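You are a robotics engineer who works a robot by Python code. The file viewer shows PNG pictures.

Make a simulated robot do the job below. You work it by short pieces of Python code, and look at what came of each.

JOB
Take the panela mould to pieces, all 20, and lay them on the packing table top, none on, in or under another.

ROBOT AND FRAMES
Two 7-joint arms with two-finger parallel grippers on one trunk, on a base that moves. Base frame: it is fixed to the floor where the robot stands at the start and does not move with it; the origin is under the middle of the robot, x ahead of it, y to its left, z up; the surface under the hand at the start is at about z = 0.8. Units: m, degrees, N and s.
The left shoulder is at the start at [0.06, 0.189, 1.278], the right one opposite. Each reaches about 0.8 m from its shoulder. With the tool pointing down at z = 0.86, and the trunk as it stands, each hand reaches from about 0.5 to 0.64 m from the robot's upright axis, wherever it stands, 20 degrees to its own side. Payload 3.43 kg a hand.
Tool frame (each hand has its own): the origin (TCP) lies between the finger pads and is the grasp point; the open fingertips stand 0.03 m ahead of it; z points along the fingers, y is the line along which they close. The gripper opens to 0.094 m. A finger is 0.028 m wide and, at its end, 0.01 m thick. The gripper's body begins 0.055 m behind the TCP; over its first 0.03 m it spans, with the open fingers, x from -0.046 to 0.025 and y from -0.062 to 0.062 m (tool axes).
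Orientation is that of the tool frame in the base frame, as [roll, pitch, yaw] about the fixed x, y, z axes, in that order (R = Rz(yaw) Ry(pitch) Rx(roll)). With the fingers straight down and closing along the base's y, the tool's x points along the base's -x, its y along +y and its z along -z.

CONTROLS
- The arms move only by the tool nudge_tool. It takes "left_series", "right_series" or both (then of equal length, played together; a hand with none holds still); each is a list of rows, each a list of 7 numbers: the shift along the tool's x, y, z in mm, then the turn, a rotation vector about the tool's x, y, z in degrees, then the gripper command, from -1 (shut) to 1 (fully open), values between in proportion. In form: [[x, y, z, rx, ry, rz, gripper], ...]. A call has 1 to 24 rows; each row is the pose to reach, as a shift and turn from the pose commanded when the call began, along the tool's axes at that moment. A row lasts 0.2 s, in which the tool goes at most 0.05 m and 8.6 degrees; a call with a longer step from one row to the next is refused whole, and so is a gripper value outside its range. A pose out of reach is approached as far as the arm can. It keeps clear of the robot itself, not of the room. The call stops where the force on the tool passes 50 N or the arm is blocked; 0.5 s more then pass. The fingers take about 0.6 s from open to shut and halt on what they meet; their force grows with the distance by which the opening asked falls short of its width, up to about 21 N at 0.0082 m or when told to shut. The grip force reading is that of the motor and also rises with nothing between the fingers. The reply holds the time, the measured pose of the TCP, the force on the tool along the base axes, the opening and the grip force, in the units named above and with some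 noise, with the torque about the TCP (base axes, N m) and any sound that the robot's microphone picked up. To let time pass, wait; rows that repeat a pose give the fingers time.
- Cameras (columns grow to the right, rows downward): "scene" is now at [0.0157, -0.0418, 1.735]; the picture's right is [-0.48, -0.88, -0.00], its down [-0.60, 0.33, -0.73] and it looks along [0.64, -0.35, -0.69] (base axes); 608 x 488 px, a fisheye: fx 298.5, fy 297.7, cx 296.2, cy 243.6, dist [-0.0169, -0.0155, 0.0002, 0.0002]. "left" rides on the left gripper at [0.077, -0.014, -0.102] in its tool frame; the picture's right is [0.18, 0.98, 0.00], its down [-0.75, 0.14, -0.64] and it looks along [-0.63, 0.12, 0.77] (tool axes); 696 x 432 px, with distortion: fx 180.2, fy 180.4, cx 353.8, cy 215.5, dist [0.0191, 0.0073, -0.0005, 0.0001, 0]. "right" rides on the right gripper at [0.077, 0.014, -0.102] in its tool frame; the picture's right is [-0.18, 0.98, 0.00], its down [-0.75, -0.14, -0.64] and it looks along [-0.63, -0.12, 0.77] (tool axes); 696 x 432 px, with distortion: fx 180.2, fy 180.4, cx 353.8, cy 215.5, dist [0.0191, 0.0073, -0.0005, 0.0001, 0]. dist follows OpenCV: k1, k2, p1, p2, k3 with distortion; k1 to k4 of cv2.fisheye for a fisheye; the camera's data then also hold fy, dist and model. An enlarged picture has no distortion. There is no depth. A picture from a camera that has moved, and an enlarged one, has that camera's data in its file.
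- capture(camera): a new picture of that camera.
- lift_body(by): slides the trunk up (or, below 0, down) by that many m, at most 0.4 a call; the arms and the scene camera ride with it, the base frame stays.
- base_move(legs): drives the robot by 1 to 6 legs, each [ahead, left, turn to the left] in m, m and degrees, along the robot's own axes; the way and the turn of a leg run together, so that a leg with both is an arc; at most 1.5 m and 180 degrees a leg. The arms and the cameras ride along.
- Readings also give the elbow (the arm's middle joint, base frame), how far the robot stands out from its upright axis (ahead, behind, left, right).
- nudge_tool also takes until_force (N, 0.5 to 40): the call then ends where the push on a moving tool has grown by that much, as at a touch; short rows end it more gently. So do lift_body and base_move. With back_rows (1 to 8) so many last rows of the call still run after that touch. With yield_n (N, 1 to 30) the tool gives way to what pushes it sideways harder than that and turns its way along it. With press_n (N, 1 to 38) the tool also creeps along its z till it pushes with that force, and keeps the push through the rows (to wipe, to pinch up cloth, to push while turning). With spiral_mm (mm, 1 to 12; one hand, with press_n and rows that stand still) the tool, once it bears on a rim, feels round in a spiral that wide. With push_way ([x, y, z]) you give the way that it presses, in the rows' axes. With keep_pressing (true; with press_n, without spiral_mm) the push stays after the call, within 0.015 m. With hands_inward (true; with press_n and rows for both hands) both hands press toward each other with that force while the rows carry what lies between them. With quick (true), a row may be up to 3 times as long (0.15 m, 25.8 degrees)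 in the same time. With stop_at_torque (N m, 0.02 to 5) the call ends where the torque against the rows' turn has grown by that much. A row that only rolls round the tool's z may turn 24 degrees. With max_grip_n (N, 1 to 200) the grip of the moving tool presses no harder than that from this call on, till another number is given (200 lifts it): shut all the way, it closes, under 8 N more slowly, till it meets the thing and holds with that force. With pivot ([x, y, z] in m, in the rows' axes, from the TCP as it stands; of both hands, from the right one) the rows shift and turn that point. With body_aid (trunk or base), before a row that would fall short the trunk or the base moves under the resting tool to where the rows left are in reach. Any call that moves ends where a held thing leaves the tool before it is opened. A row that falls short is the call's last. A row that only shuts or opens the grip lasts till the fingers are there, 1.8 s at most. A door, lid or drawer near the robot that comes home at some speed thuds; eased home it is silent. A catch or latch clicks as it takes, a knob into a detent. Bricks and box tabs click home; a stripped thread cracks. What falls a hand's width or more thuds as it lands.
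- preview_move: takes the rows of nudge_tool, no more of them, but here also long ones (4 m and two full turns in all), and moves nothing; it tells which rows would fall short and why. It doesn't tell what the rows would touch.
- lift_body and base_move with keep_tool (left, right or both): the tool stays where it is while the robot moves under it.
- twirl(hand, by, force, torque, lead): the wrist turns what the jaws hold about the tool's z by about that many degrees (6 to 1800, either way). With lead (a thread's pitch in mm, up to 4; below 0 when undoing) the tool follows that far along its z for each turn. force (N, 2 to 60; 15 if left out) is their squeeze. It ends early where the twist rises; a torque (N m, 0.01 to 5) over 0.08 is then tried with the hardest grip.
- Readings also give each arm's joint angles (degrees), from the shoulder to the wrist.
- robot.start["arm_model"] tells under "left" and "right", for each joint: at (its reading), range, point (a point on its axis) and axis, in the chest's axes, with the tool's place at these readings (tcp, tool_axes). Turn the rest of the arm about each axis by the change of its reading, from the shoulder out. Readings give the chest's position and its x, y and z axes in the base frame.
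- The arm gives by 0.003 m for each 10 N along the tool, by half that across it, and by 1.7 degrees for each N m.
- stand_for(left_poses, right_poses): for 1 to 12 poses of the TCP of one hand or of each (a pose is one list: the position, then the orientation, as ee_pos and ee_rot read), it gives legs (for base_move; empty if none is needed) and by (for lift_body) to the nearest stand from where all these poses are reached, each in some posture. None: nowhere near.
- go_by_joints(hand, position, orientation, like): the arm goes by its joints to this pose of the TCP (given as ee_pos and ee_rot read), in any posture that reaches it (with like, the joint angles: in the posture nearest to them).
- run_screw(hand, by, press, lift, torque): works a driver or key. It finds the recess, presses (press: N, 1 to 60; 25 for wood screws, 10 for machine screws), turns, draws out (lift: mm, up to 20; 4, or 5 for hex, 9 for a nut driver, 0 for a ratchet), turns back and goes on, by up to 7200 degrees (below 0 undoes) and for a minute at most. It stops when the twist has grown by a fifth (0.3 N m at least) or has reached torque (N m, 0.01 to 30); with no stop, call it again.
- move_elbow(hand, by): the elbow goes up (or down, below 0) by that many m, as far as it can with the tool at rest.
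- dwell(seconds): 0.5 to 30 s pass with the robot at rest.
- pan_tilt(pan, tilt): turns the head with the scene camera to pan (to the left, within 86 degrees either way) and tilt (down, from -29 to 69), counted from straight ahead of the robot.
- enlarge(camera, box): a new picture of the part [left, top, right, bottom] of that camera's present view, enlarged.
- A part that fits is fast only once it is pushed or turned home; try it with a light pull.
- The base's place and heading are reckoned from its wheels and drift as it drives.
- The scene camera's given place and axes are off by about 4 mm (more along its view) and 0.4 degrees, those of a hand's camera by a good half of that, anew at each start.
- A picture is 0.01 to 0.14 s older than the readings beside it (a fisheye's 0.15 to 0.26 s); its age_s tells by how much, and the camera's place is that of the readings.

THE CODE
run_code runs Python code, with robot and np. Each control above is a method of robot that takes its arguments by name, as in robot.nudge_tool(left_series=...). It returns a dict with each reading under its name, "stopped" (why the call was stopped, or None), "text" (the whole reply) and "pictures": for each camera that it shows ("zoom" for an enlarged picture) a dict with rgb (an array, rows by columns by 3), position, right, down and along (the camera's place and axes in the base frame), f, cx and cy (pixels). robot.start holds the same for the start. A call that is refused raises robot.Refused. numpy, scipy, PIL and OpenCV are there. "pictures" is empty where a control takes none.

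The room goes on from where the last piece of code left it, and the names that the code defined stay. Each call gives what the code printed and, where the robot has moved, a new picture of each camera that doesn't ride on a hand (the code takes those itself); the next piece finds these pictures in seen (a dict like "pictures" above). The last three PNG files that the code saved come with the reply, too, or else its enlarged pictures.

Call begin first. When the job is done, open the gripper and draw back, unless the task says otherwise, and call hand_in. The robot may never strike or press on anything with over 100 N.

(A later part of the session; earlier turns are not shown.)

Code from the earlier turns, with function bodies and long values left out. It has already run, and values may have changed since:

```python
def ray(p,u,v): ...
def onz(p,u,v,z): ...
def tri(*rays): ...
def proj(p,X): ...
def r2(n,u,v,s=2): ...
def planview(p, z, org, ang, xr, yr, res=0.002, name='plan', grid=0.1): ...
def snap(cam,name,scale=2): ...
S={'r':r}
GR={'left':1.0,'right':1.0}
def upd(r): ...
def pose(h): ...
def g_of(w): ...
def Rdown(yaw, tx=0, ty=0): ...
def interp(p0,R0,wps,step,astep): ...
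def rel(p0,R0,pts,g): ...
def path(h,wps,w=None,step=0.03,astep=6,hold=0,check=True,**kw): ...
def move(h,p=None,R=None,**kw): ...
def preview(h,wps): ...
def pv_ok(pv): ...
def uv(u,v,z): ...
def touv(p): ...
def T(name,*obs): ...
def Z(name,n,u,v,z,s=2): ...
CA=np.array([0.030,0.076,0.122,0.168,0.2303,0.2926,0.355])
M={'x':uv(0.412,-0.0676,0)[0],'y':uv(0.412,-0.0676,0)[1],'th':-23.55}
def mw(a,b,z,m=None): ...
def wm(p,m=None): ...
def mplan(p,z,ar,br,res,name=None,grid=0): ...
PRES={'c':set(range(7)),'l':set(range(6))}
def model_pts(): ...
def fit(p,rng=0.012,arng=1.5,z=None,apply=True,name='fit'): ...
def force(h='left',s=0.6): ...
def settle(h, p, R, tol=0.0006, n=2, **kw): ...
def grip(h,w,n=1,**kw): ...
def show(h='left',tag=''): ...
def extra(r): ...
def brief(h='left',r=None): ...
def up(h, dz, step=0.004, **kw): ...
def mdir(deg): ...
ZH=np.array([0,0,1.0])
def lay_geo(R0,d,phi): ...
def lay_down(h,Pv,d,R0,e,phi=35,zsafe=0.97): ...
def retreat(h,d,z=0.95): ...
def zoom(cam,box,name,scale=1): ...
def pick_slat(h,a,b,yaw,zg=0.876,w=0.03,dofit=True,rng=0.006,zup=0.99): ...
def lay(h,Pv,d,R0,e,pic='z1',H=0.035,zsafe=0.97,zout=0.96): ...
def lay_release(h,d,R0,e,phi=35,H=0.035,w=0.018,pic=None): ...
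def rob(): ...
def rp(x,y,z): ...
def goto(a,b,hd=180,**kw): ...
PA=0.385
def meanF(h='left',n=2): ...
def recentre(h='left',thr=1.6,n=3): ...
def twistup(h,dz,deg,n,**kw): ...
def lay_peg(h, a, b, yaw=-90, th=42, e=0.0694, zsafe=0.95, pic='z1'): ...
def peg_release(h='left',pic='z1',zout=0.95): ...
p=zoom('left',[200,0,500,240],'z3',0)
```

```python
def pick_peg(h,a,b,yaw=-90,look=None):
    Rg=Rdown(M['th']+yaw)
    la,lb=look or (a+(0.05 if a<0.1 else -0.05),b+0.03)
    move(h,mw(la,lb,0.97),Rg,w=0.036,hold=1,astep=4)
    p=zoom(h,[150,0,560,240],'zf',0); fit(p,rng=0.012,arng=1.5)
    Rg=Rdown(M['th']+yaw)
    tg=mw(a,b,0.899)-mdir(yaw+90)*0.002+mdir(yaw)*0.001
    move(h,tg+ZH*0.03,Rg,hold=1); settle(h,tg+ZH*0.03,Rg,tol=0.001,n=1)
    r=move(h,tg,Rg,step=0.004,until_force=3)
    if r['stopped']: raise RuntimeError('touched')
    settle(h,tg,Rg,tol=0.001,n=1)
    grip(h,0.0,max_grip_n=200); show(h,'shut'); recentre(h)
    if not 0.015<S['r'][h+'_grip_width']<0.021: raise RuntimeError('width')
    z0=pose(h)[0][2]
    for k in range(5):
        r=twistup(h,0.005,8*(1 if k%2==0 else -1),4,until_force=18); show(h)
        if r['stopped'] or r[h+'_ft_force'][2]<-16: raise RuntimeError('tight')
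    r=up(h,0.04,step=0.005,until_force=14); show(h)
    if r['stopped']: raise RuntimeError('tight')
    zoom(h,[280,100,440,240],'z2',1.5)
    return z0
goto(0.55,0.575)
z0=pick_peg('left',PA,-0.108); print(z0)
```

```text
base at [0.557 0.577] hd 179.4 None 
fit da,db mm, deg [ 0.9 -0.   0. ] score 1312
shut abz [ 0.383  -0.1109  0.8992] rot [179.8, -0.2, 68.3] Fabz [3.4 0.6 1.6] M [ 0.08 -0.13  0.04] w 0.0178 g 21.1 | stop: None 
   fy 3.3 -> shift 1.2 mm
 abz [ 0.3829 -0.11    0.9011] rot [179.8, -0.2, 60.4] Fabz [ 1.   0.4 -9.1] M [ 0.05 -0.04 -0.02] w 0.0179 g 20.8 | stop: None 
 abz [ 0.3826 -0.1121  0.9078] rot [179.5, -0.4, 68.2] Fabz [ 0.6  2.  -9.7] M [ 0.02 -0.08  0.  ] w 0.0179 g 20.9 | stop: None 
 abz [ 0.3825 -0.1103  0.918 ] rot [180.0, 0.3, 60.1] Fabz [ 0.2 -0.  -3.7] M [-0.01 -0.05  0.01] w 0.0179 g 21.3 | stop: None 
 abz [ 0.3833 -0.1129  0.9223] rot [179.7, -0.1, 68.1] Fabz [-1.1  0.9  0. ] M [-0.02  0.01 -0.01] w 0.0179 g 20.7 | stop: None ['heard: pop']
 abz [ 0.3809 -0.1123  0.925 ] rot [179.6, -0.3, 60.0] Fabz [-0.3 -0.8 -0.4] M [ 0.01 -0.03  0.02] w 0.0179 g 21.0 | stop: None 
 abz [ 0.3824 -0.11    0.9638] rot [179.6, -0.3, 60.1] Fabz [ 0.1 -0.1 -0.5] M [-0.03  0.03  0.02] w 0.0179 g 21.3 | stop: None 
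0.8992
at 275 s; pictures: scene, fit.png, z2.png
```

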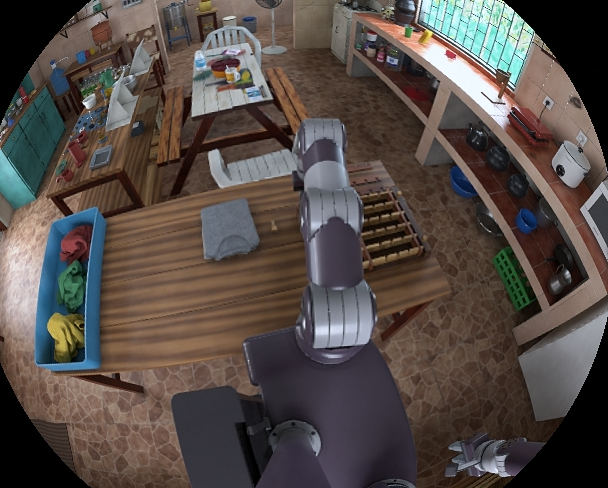

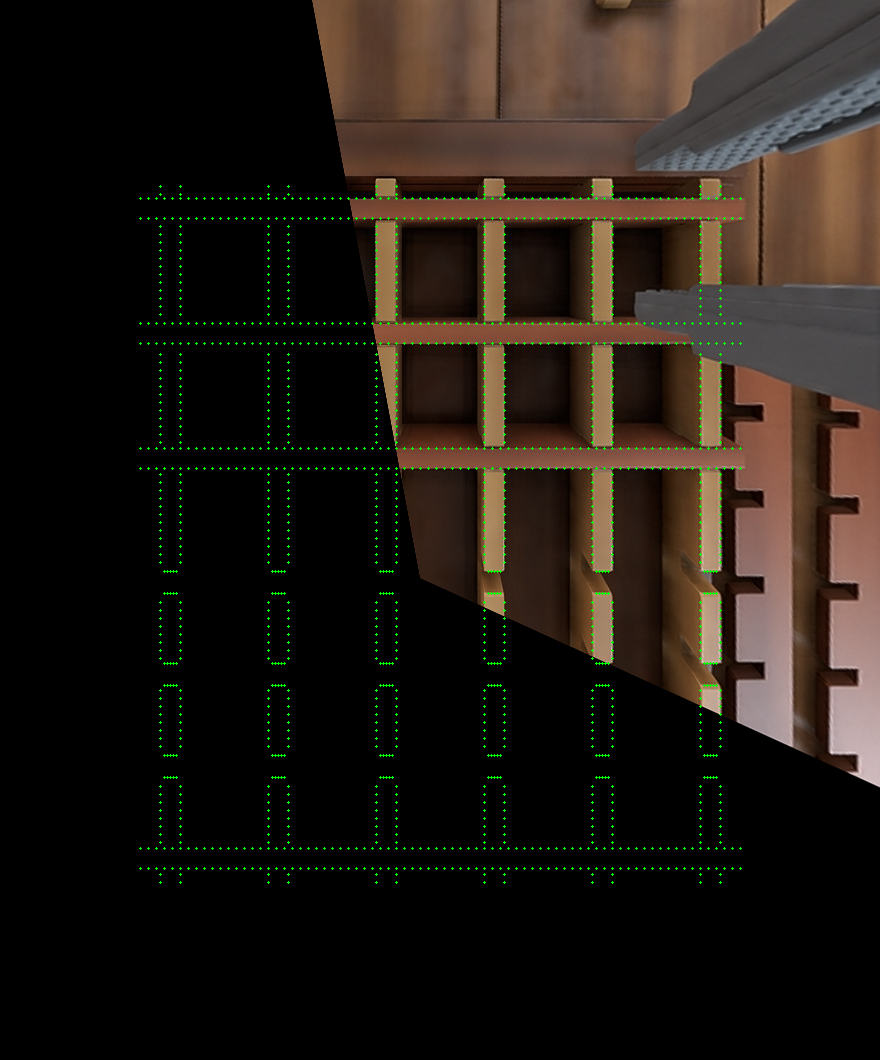

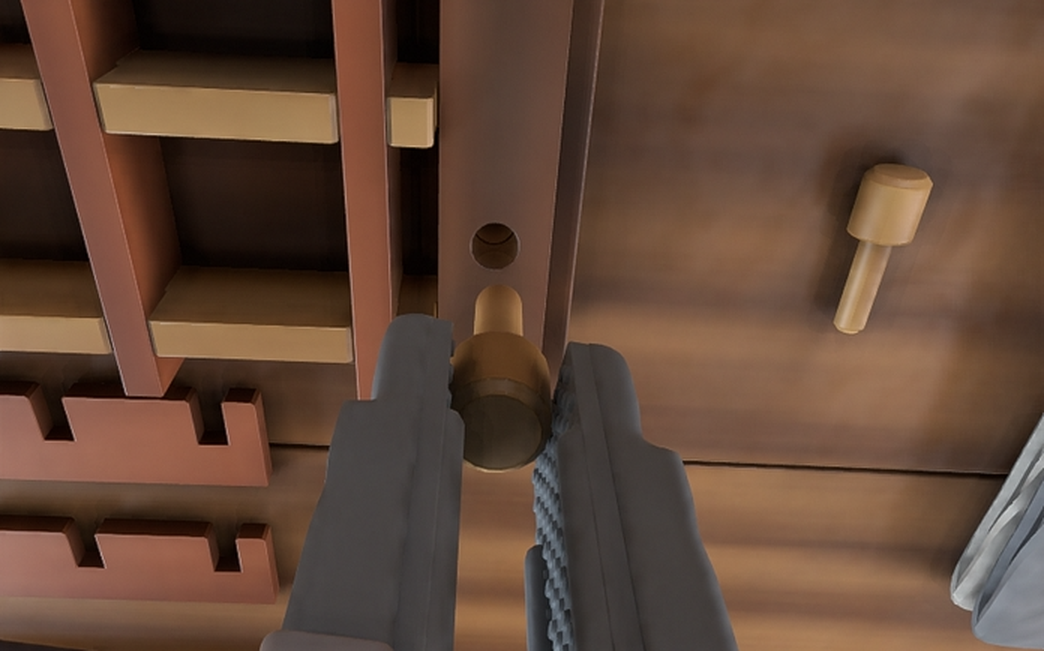

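```python
def look_pegs(a=0.5,b=-0.05):
    move('left',mw(a,b,1.0),Rdown(M['th']-90),astep=3,hold=1); print(S['r']['left_joint angles'])
    p=zoom('left',[130,0,570,250],'z3',0); mplan(p,0.81,(0.35,0.65),(-0.35,0.2),0.0005,'p1',0.05)
move('left',mw(0.495,-0.13,0.97),Rdown(M['th']-90,0,-20),astep=3)
r=lay_peg('left',0.495,-0.215,zsafe=0.93,pic='z2'); print(S['r']['left_joint angles'])
if not r['stopped']:
    peg_release(); look_pegs(0.44,-0.05)
```

```text
over abz [ 0.4937 -0.2112  0.861 ] rot [180.0, 41.9, 68.1] Fabz [-0.1 -0.6 -0.3] M [ 0.02 -0.02  0.01] w 0.0179 g 21.1 | stop: None 
down abz [ 0.4944 -0.1974  0.8338] rot [-179.6, 41.9, 68.5] Fabz [-0.6  0.9  0.2] M [-0.03 -0.   -0.01] w 0.0182 g 6.0 | stop: None 
[90.8, 74.8, 61.3, 1.0, 16.4, 1.1, -16.3]
[83.3, 22.5, 70.2, 40.3, -0.1, 46.7, 7.5]
at 293 s; pictures: scene, z2.png, z1.png, p1.png
```

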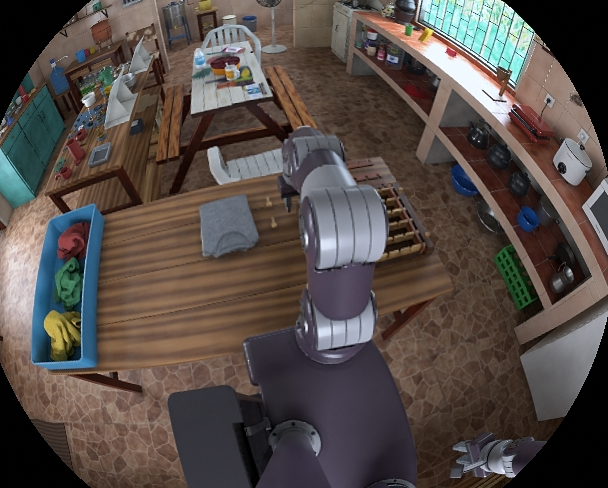

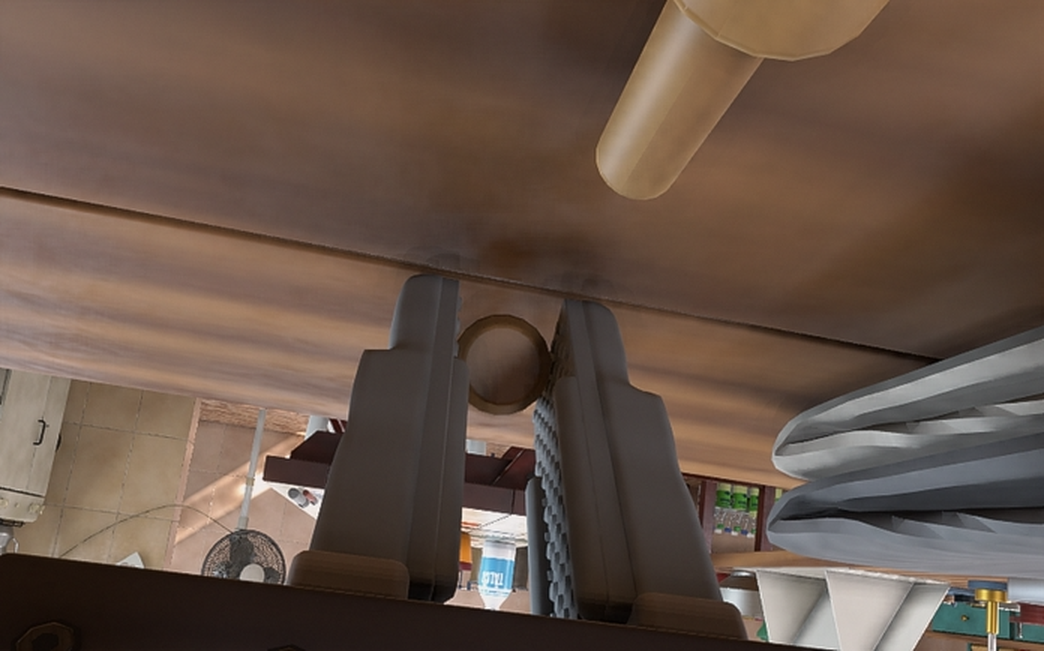

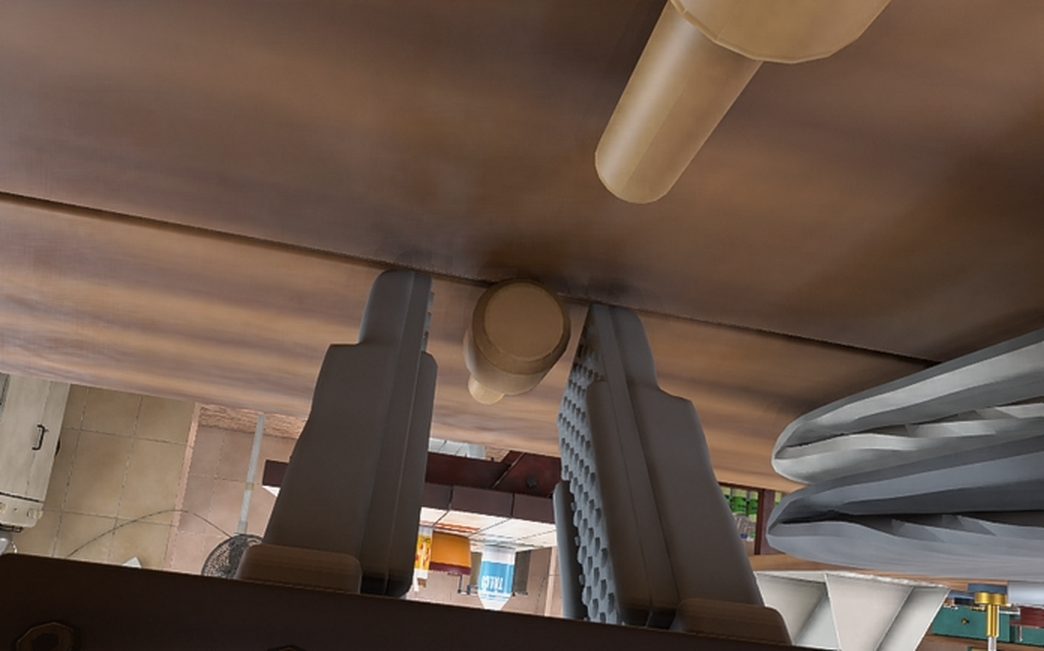

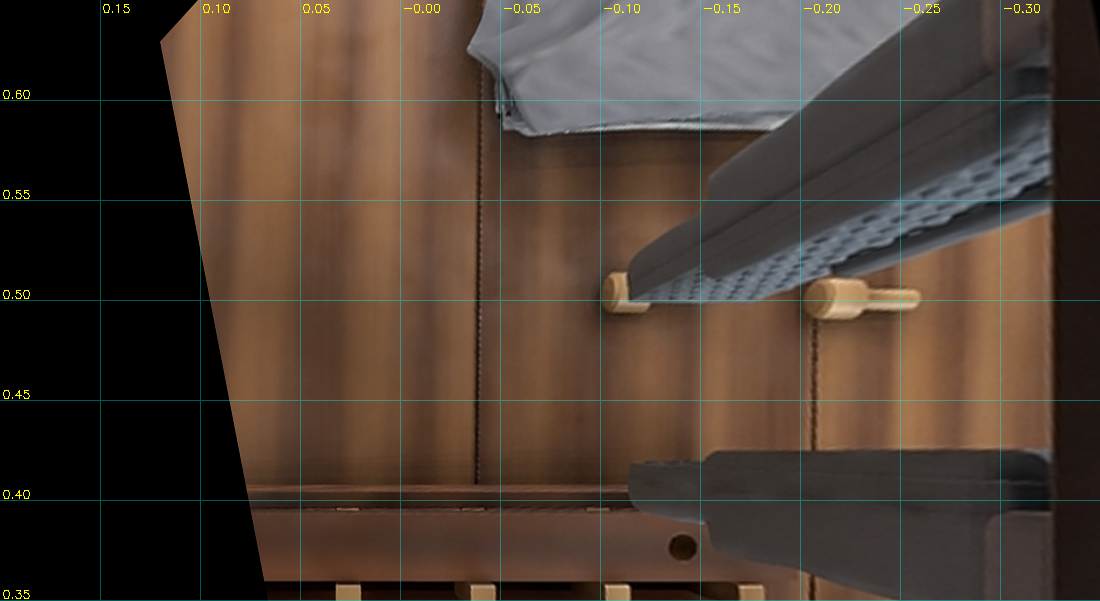

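```python
move('left',mw(0.40,0.02,1.0),Rdown(M['th']-90))
goto(0.20,0.575)
z0=pick_peg('left',0.0,-0.108,look=(0.07,-0.05)); print(z0)
```

```text
base at [0.202 0.575] hd 179.6 None 
fit da,db mm, deg [-0.95 -0.77  0.1 ] score 1691
shut abz [-0.0014 -0.1107  0.8993] rot [-179.6, -0.2, 68.1] Fabz [-3.8  0.8  1.6] M [-0.    0.05 -0.02] w 0.0176 g 20.8 | stop: None 
   fy -2.9 -> shift -1.0 mm
 abz [-0.0017 -0.1109  0.8997] rot [-179.7, -0.3, 60.4] Fabz [-2.2  0.3 -8. ] M [0.04 0.04 0.03] w 0.0176 g 21.0 | stop: None 
 abz [-0.0032 -0.1096  0.9068] rot [-179.9, -0.3, 68.3] Fabz [ -1.7  -1.1 -10.2] M [-0.03  0.08  0.02] w 0.0178 g 21.3 | stop: None 
 abz [-0.0006 -0.1104  0.9136] rot [-179.6, -0.3, 60.3] Fabz [-0.4  1.  -2.7] M [ 0.04  0.06 -0.02] w 0.0178 g 21.0 | stop: None 
 abz [-0.0029 -0.109   0.9189] rot [-179.9, -0.4, 68.1] Fabz [-2.7  0.5 -0.4] M [0.07 0.12 0.  ] w 0.0178 g 20.4 | stop: None ['heard: pop']
 abz [-0.0023 -0.1107  0.9245] rot [-179.9, -0.3, 60.2] Fabz [ 0.2 -0.1  0. ] M [0.02 0.01 0.  ] w 0.0178 g 21.2 | stop: None 
 abz [-0.0023 -0.1096  0.9643] rot [-179.9, -0.3, 60.2] Fabz [-0.  -0.8  0.6] M [0.01 0.01 0.01] w 0.0178 g 20.6 | stop: None 
0.8993
at 314 s; pictures: scene, fit.png, z2.png
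```

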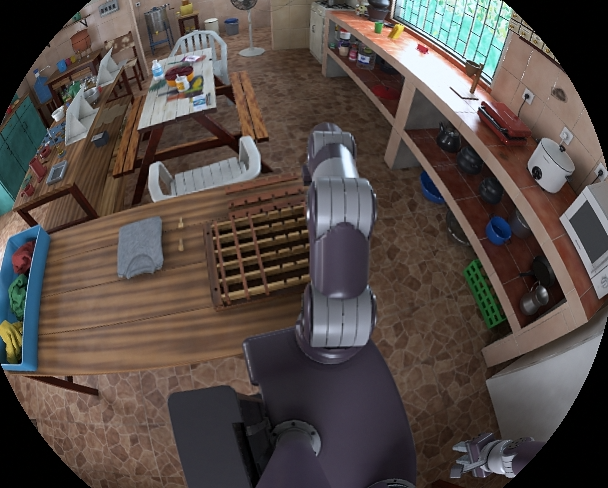

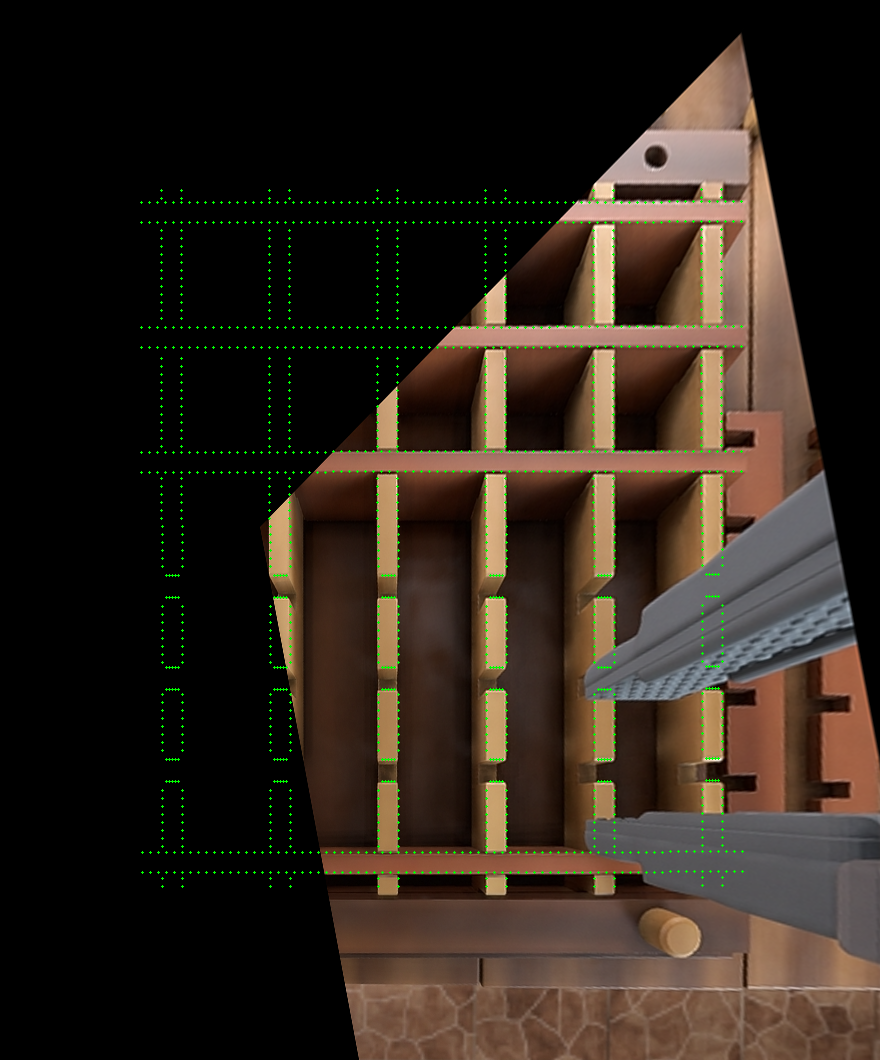

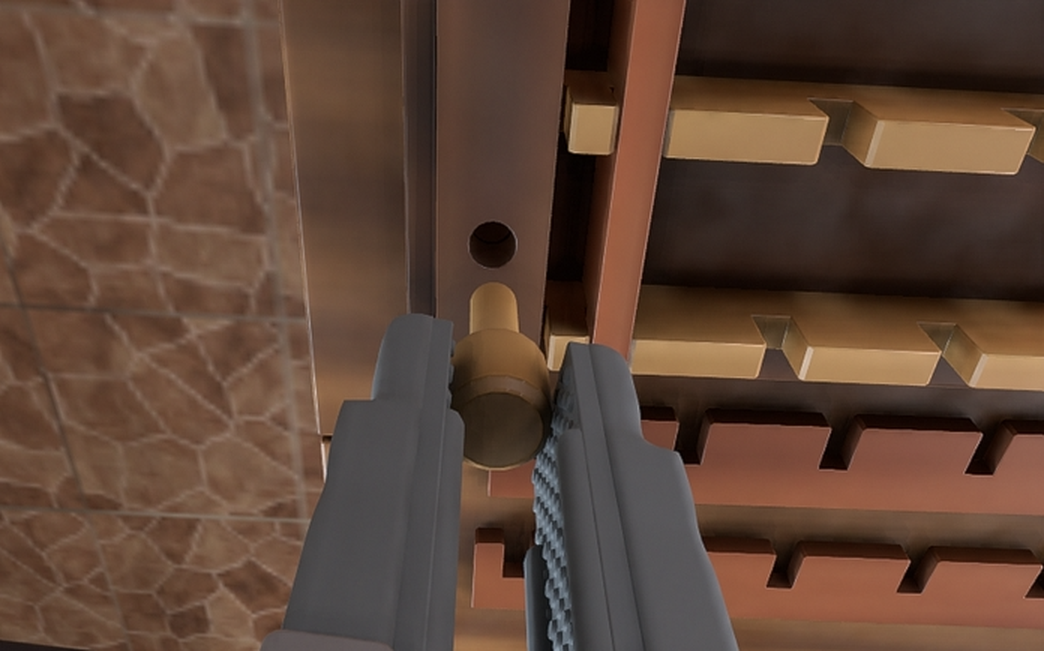

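```python
move('left',mw(0.12,-0.04,1.0),Rdown(M['th']-90))
goto(0.555,0.72)
move('left',mw(0.495,0.03,0.97),Rdown(M['th']-90,0,-20),astep=3)
r=lay_peg('left',0.495,-0.005,zsafe=0.93,pic='z2'); print(S['r']['left_joint angles'])
if not r['stopped']:
    peg_release(); look_pegs(0.44,0.10)
```

```text
base at [0.553 0.717] hd 179.5 None 
over abz [ 0.4953 -0.0032  0.8591] rot [-179.8, 41.9, 68.2] Fabz [-0.8  0.3  0.6] M [ 0.04 -0.    0.  ] w 0.0178 g 20.8 | stop: None 
down abz [0.4952 0.0119 0.8347] rot [179.6, 42.1, 68.4] Fabz [-0.   1.1  0.4] M [-0.04  0.01 -0.01] w 0.0182 g 5.7 | stop: None 
[90.2, 59.8, 58.4, 43.1, 1.4, -23.5, -1.0]
Traceback (most recent call last):
  File "code47", line 7, in <module>
    peg_release(); look_pegs(0.44,0.10)
                   ~~~~~~~~~^^^^^^^^^^^
  File "code45", line 3, in look_pegs
    move('left',mw(a,b,1.0),Rdown(M['th']-90),astep=3,hold=1); print(S['r']['left_joint angles'])
    ~~~~^^^^^^^^^^^^^^^^^^^^^^^^^^^^^^^^^^^^^^^^^^^^^^^^^^^^^
  File "code7", line 46, in move
    return path(h,[(p0 if p is None else p,R0 if R is None else R)],**kw)
  File "code7", line 39, in path
    if not pv_ok(pv): raise RuntimeError('preview: '+pv['text'])
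                      ^^^^^^^^^^^^^^^^^^^^^^^^^^^^^^^^^^^^^^^^^^
RuntimeError: preview: left hand would fall short: row 9, 10, 11, 12, 13, 14, 15, 16 (row 9: the arm can't take that pose from this posture; short by 0.007 m and 3.0 degrees; another posture of the arm reaches the last pose; with body_aid the robot looks for a place from which the rows are in reach)
at 332 s; pictures: scene, z2.png, z1.png
```

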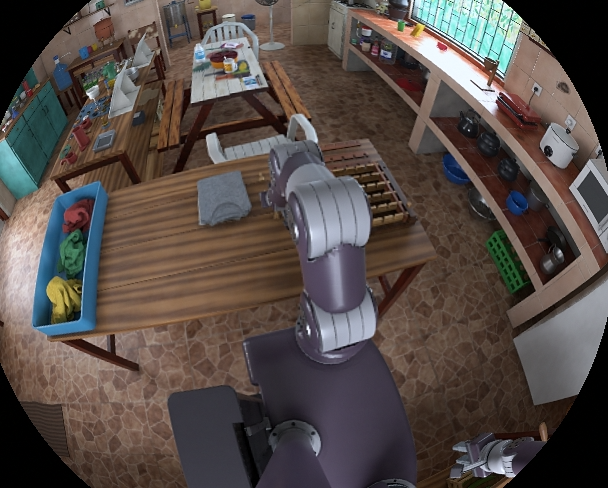

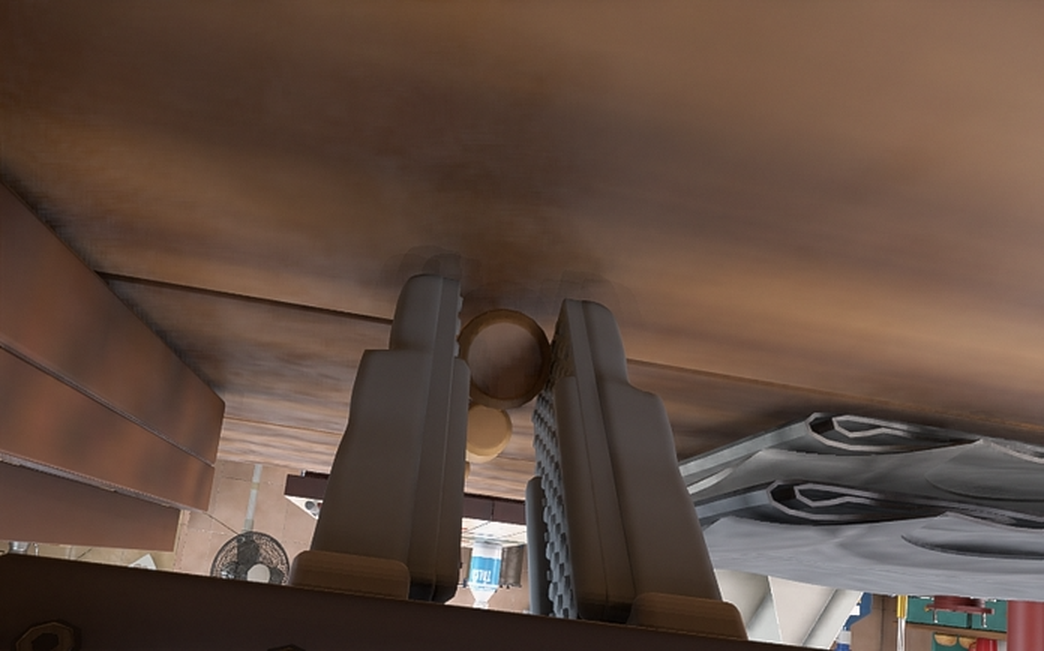

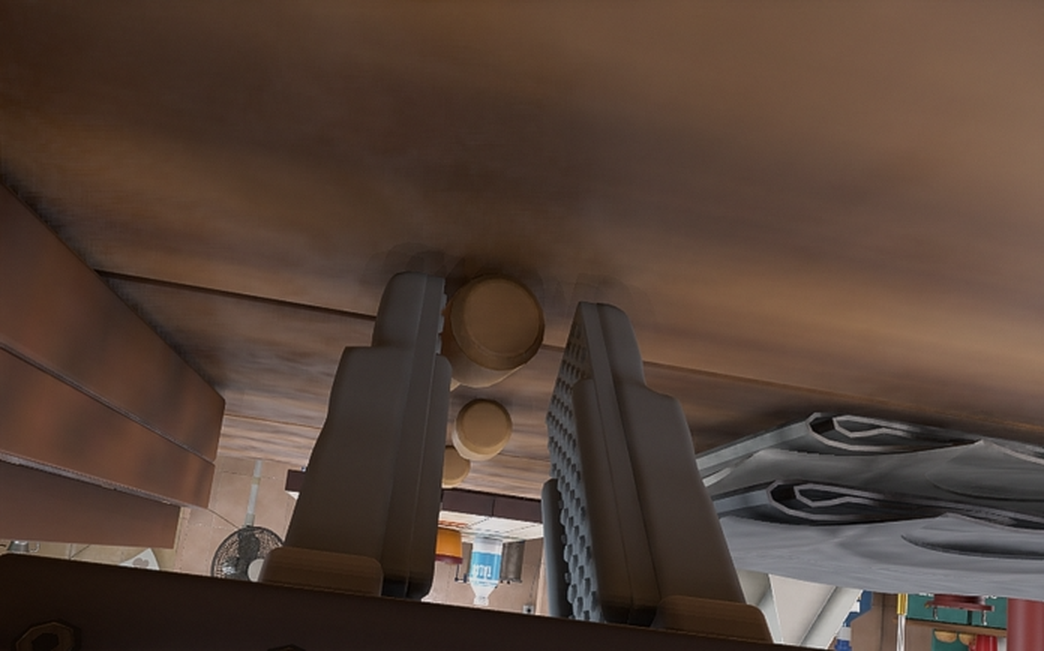

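```python
def look_pegs(a=0.5,b=-0.05):
    q=wm(pose('left')[0])
    move('left',mw(q[0],b,1.0),Rdown(M['th']-90),astep=3)
    move('left',mw(a,b,1.0),Rdown(M['th']-90),hold=1); print(S['r']['left_joint angles'])
    p=zoom('left',[130,0,570,250],'z3',0); mplan(p,0.81,(0.35,0.65),(-0.35,0.2),0.0005,'p1',0.05)
look_pegs(0.42,0.08)
goto(0.20,0.62)
z0=pick_peg('left',0.0,0.108,look=(0.07,0.07)); print(z0)
```

```text
[81.0, 38.0, 36.5, 67.1, -0.1, 38.4, 9.5]
base at [0.206 0.625] hd 179.4 None 
fit da,db mm, deg [5.85 4.93 0.1 ] score 1701
shut abz [-0.0027  0.1073  0.899 ] rot [180.0, -0.6, 68.3] Fabz [-0.8  0.7  1. ] M [0.06 0.01 0.03] w 0.0178 g 20.9 | stop: None 
 abz [-0.0033  0.1057  0.9003] rot [-179.7, -0.7, 59.9] Fabz [ -2.2  -0.3 -10. ] M [-0.03  0.07 -0.01] w 0.0178 g 21.3 | stop: None 
 abz [-0.0038  0.1068  0.908 ] rot [179.8, -0.6, 68.2] Fabz [-2.   0.7 -9.4] M [0.05 0.15 0.  ] w 0.0173 g 20.5 | stop: None 
 abz [-0.0037  0.1051  0.9156] rot [-179.6, -0.6, 60.3] Fabz [-1.6  0.8 -2.4] M [ 0.06  0.08 -0.03] w 0.0173 g 21.0 | stop: None 
 abz [-0.0011  0.1055  0.9223] rot [-179.7, -0.4, 68.1] Fabz [-0.9 -0.   0. ] M [-0.05  0.04 -0.04] w 0.0173 g 21.3 | stop: None ['heard: pop']
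 abz [-0.0042  0.1052  0.9247] rot [-179.9, -0.3, 60.0] Fabz [-0.2 -0.4 -0.3] M [ 0.03 -0.05 -0.05] w 0.0173 g 21.1 | stop: None 
 abz [-0.0029  0.1061  0.9617] rot [-179.9, -0.3, 60.0] Fabz [ 0.2 -0.1  0.1] M [ 0.02 -0.    0.03] w 0.0173 g 19.6 | stop: None 
0.8989
at 354 s; pictures: scene, p1.png, fit.png, z2.png
```

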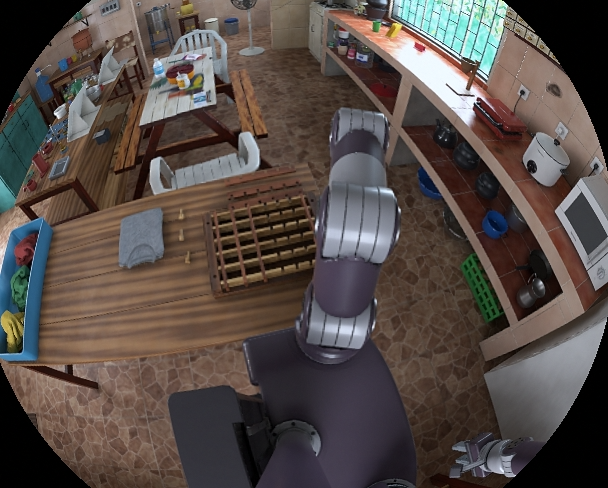

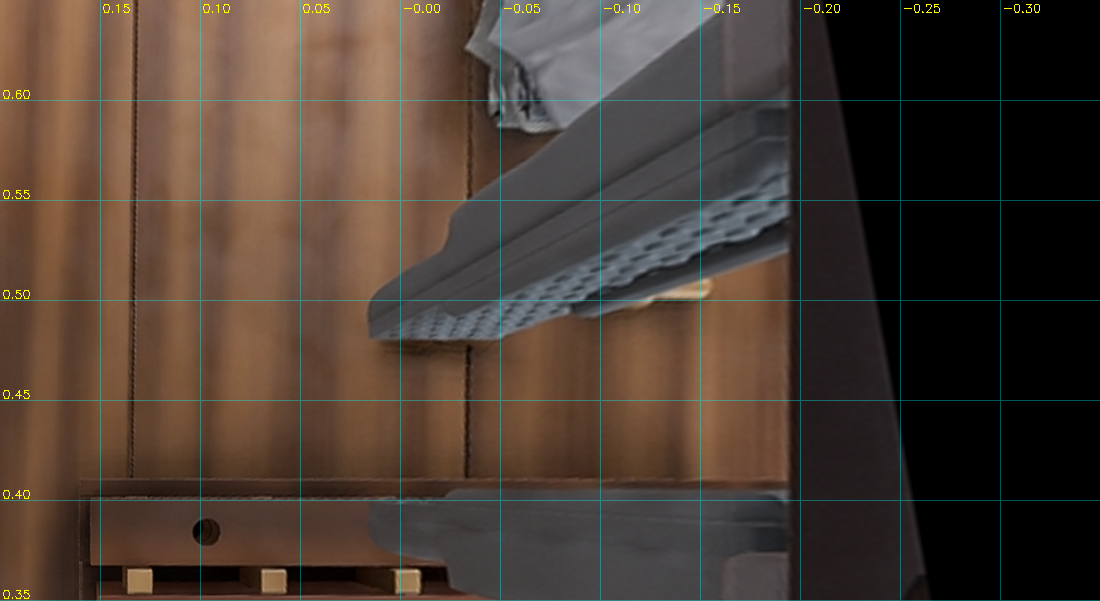

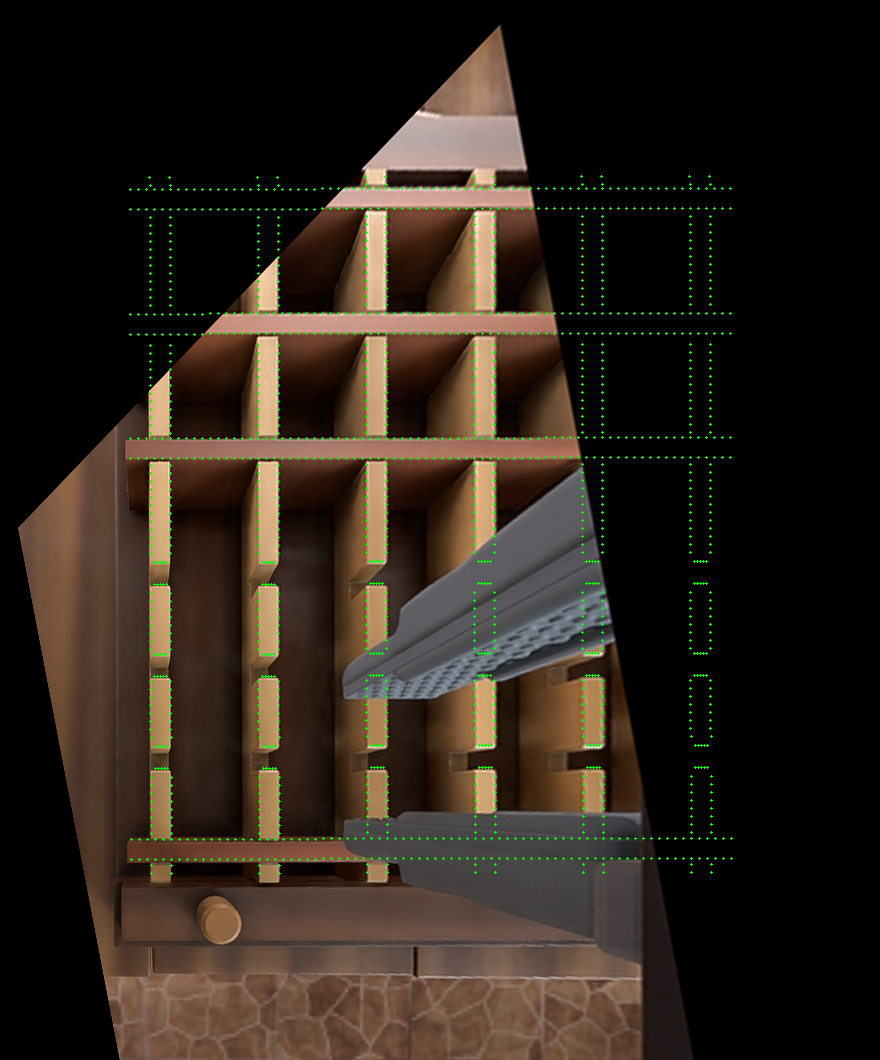

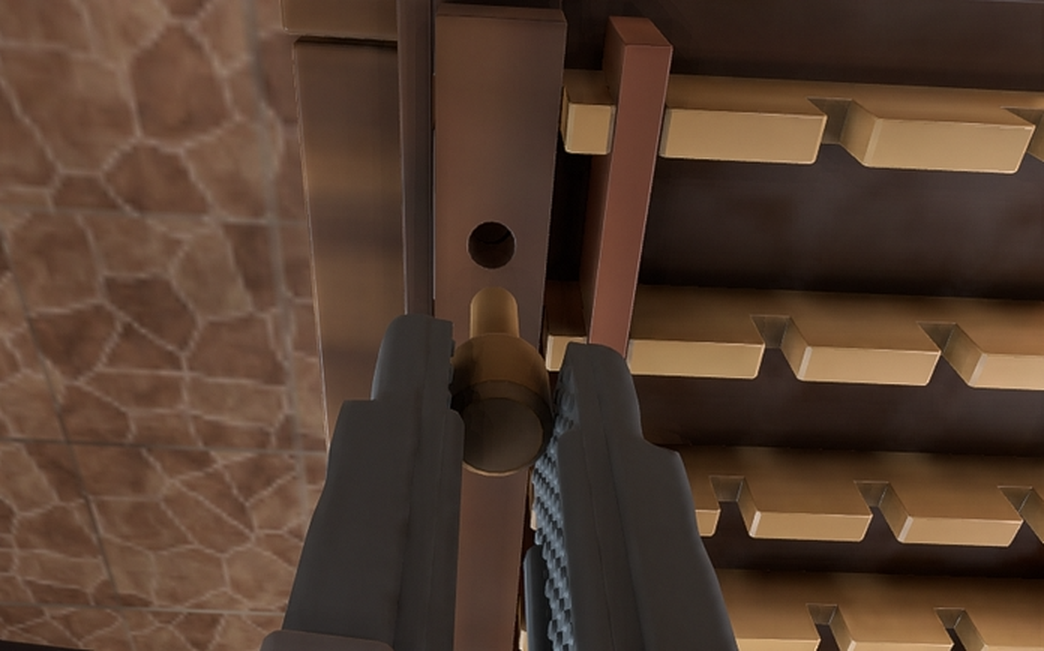

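```python
move('left',mw(0.14,0.02,1.0),Rdown(M['th']-90))
goto(0.555,0.78)
move('left',mw(0.495,0.13,0.97),Rdown(M['th']-90,0,0),astep=3)
r=lay_peg('left',0.495,0.10,zsafe=0.93,pic='z2'); print(S['r']['left_joint angles'])
if not r['stopped']:
    peg_release(); look_pegs(0.50,0.10)
```

```text
base at [0.552 0.78 ] hd 179.6 None 
over abz [0.4948 0.102  0.8592] rot [179.9, 41.8, 68.1] Fabz [ 0.9 -0.3 -0.4] M [ 0.02 -0.    0.  ] w 0.0173 g 21.0 | stop: None 
down abz [0.4942 0.1166 0.8328] rot [180.0, 42.3, 68.2] Fabz [-0.1  0.7  1.2] M [-0.07 -0.03 -0.01] w 0.0182 g 5.9 | stop: None 
[90.7, 50.1, 80.3, 31.5, -0.7, -24.3, 0.3]
[91.3, 59.5, 4.5, 76.6, 0.5, 39.7, -1.6]
at 377 s; pictures: scene, z2.png, z1.png, p1.png
```

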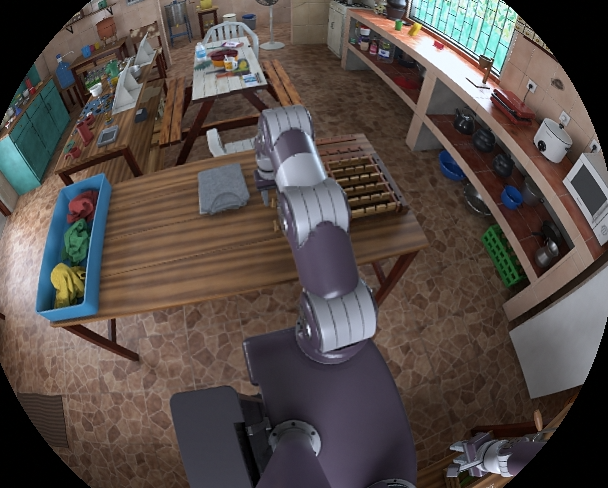

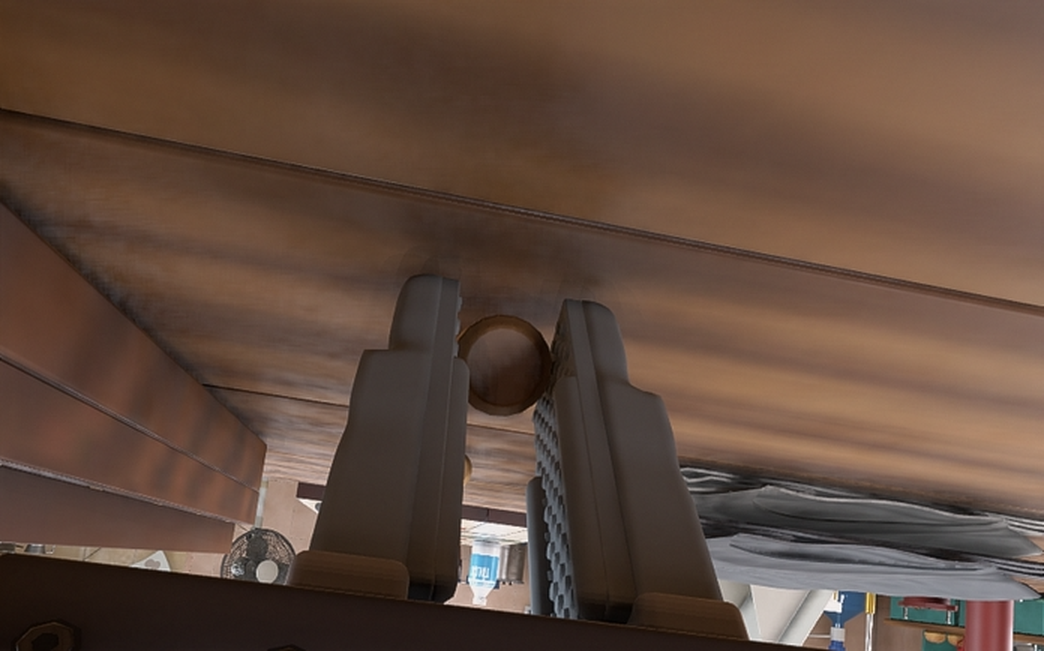

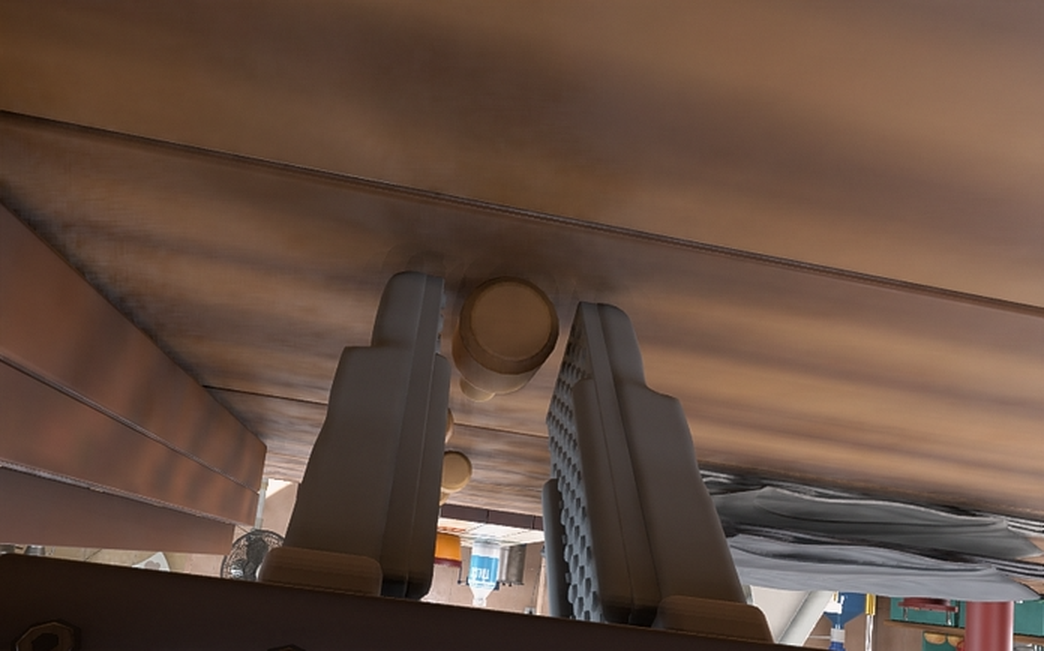

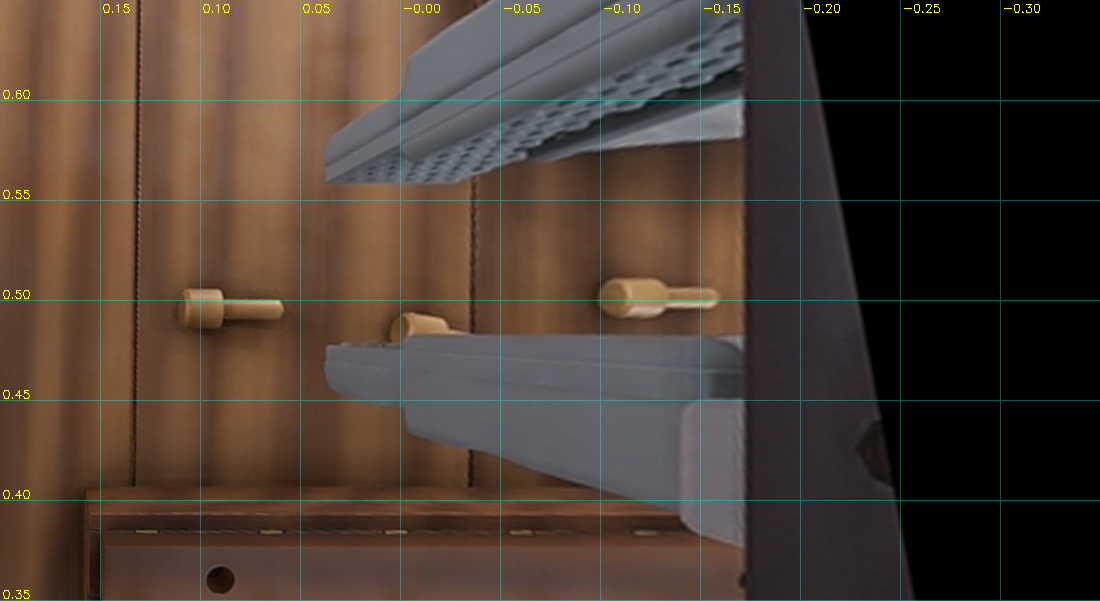

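```python
def pick_slat(h,a,b,yaw,zg=0.876,w=0.03,dofit=True,rng=0.012,zup=0.99,off=(-0.0015,0.0015),look=None):
    Rg=Rdown(M['th']+yaw)
    la,lb=look or (a,b)
    move(h,mw(la,lb,0.97),Rg,w=w,hold=1,astep=5)
    if dofit:
        p=zoom(h,[150,0,560,240],'zf',0); x=fit(p,rng=rng,arng=1.5)
        Rg=Rdown(M['th']+yaw)
    tg=mw(a,b,zg)+mdir(yaw+90)*off[0]+mdir(yaw)*off[1]
    hv=tg.copy(); hv[2]=0.91
    move(h,hv,Rg,step=0.015,hold=1); settle(h,hv,Rg,tol=0.001,n=1)
    r=move(h,tg,Rg,step=0.005,until_force=4)
    if r['stopped']: raise RuntimeError('touched on the way down')
    settle(h,tg,Rg,tol=0.0012,n=1)
    grip(h,0.0,max_grip_n=200); show(h,'shut'); recentre(h,thr=2.0)
    if not 0.007<S['r'][h+'_grip_width']<0.013: raise RuntimeError('width')
    z0=pose(h)[0][2]
    r=up(h,0.045,step=0.004,until_force=8); show(h,'pulled')
    if r['stopped']: raise RuntimeError('stuck')
    up(h,zup-pose(h)[0][2],step=0.02)
    return z0
def lay_down(h,Pv,d,R0,e,phi=35,zsafe=0.97):
    R,zt,n=lay_geo(R0,d,phi)
    tcp=Pv-zt*e-n*0.005
    hi=tcp.copy(); hi[2]=zsafe
    path(h,[(hi,R),(tcp+ZH*0.012,R)],step=0.02,astep=3,hold=1)
    settle(h,tcp+ZH*0.012,R,tol=0.0015,n=1)
    r=up(h,-0.02,step=0.002,until_force=2.5); show(h,'touch')
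    p,_=pose(h); print('   pivot now',np.round(wm(p+zt*e+n*0.005),4),S['r'][h+'_joint angles'])
    return r
goto(0.45,0.62)
z0=pick_slat('left',CA[4],0,-90); PRES['c'].discard(4)
Rp=Rdown(M['th']-90)
move('left',mw(0.38,0.08,1.0),Rp)
goto(0.76,0.66)
move('left',mw(0.75,0.13,0.99),Rp,hold=1)
p=zoom('left',[100,0,600,250],'z3',0); mplan(p,0.80,(0.35,1.1),(-0.2,0.4),0.0008,'p1',0.05);
```

```text
base at [0.453 0.622] hd 180.1 None 
fit da,db mm, deg [ 2.43 -1.05  0.03] score 2439
shut abz [0.2285 0.     0.8755] rot [-179.9, 0.3, 68.2] Fabz [-0.6  0.1  0. ] M [0.03 0.06 0.03] w 0.0096 g 21.0 | stop: None 
   fy -2.1 -> shift -0.7 mm
   fy -2.3 -> shift -0.8 mm
pulled abz [ 0.2276 -0.0006  0.9209] rot [-179.9, 0.2, 68.2] Fabz [-0.1 -0.4 -0.8] M [0.02 0.01 0.02] w 0.0096 g 20.6 | stop: None 
base at [0.76  0.659] hd 179.9 None
at 400 s; pictures: scene, fit.png, p1.png
```

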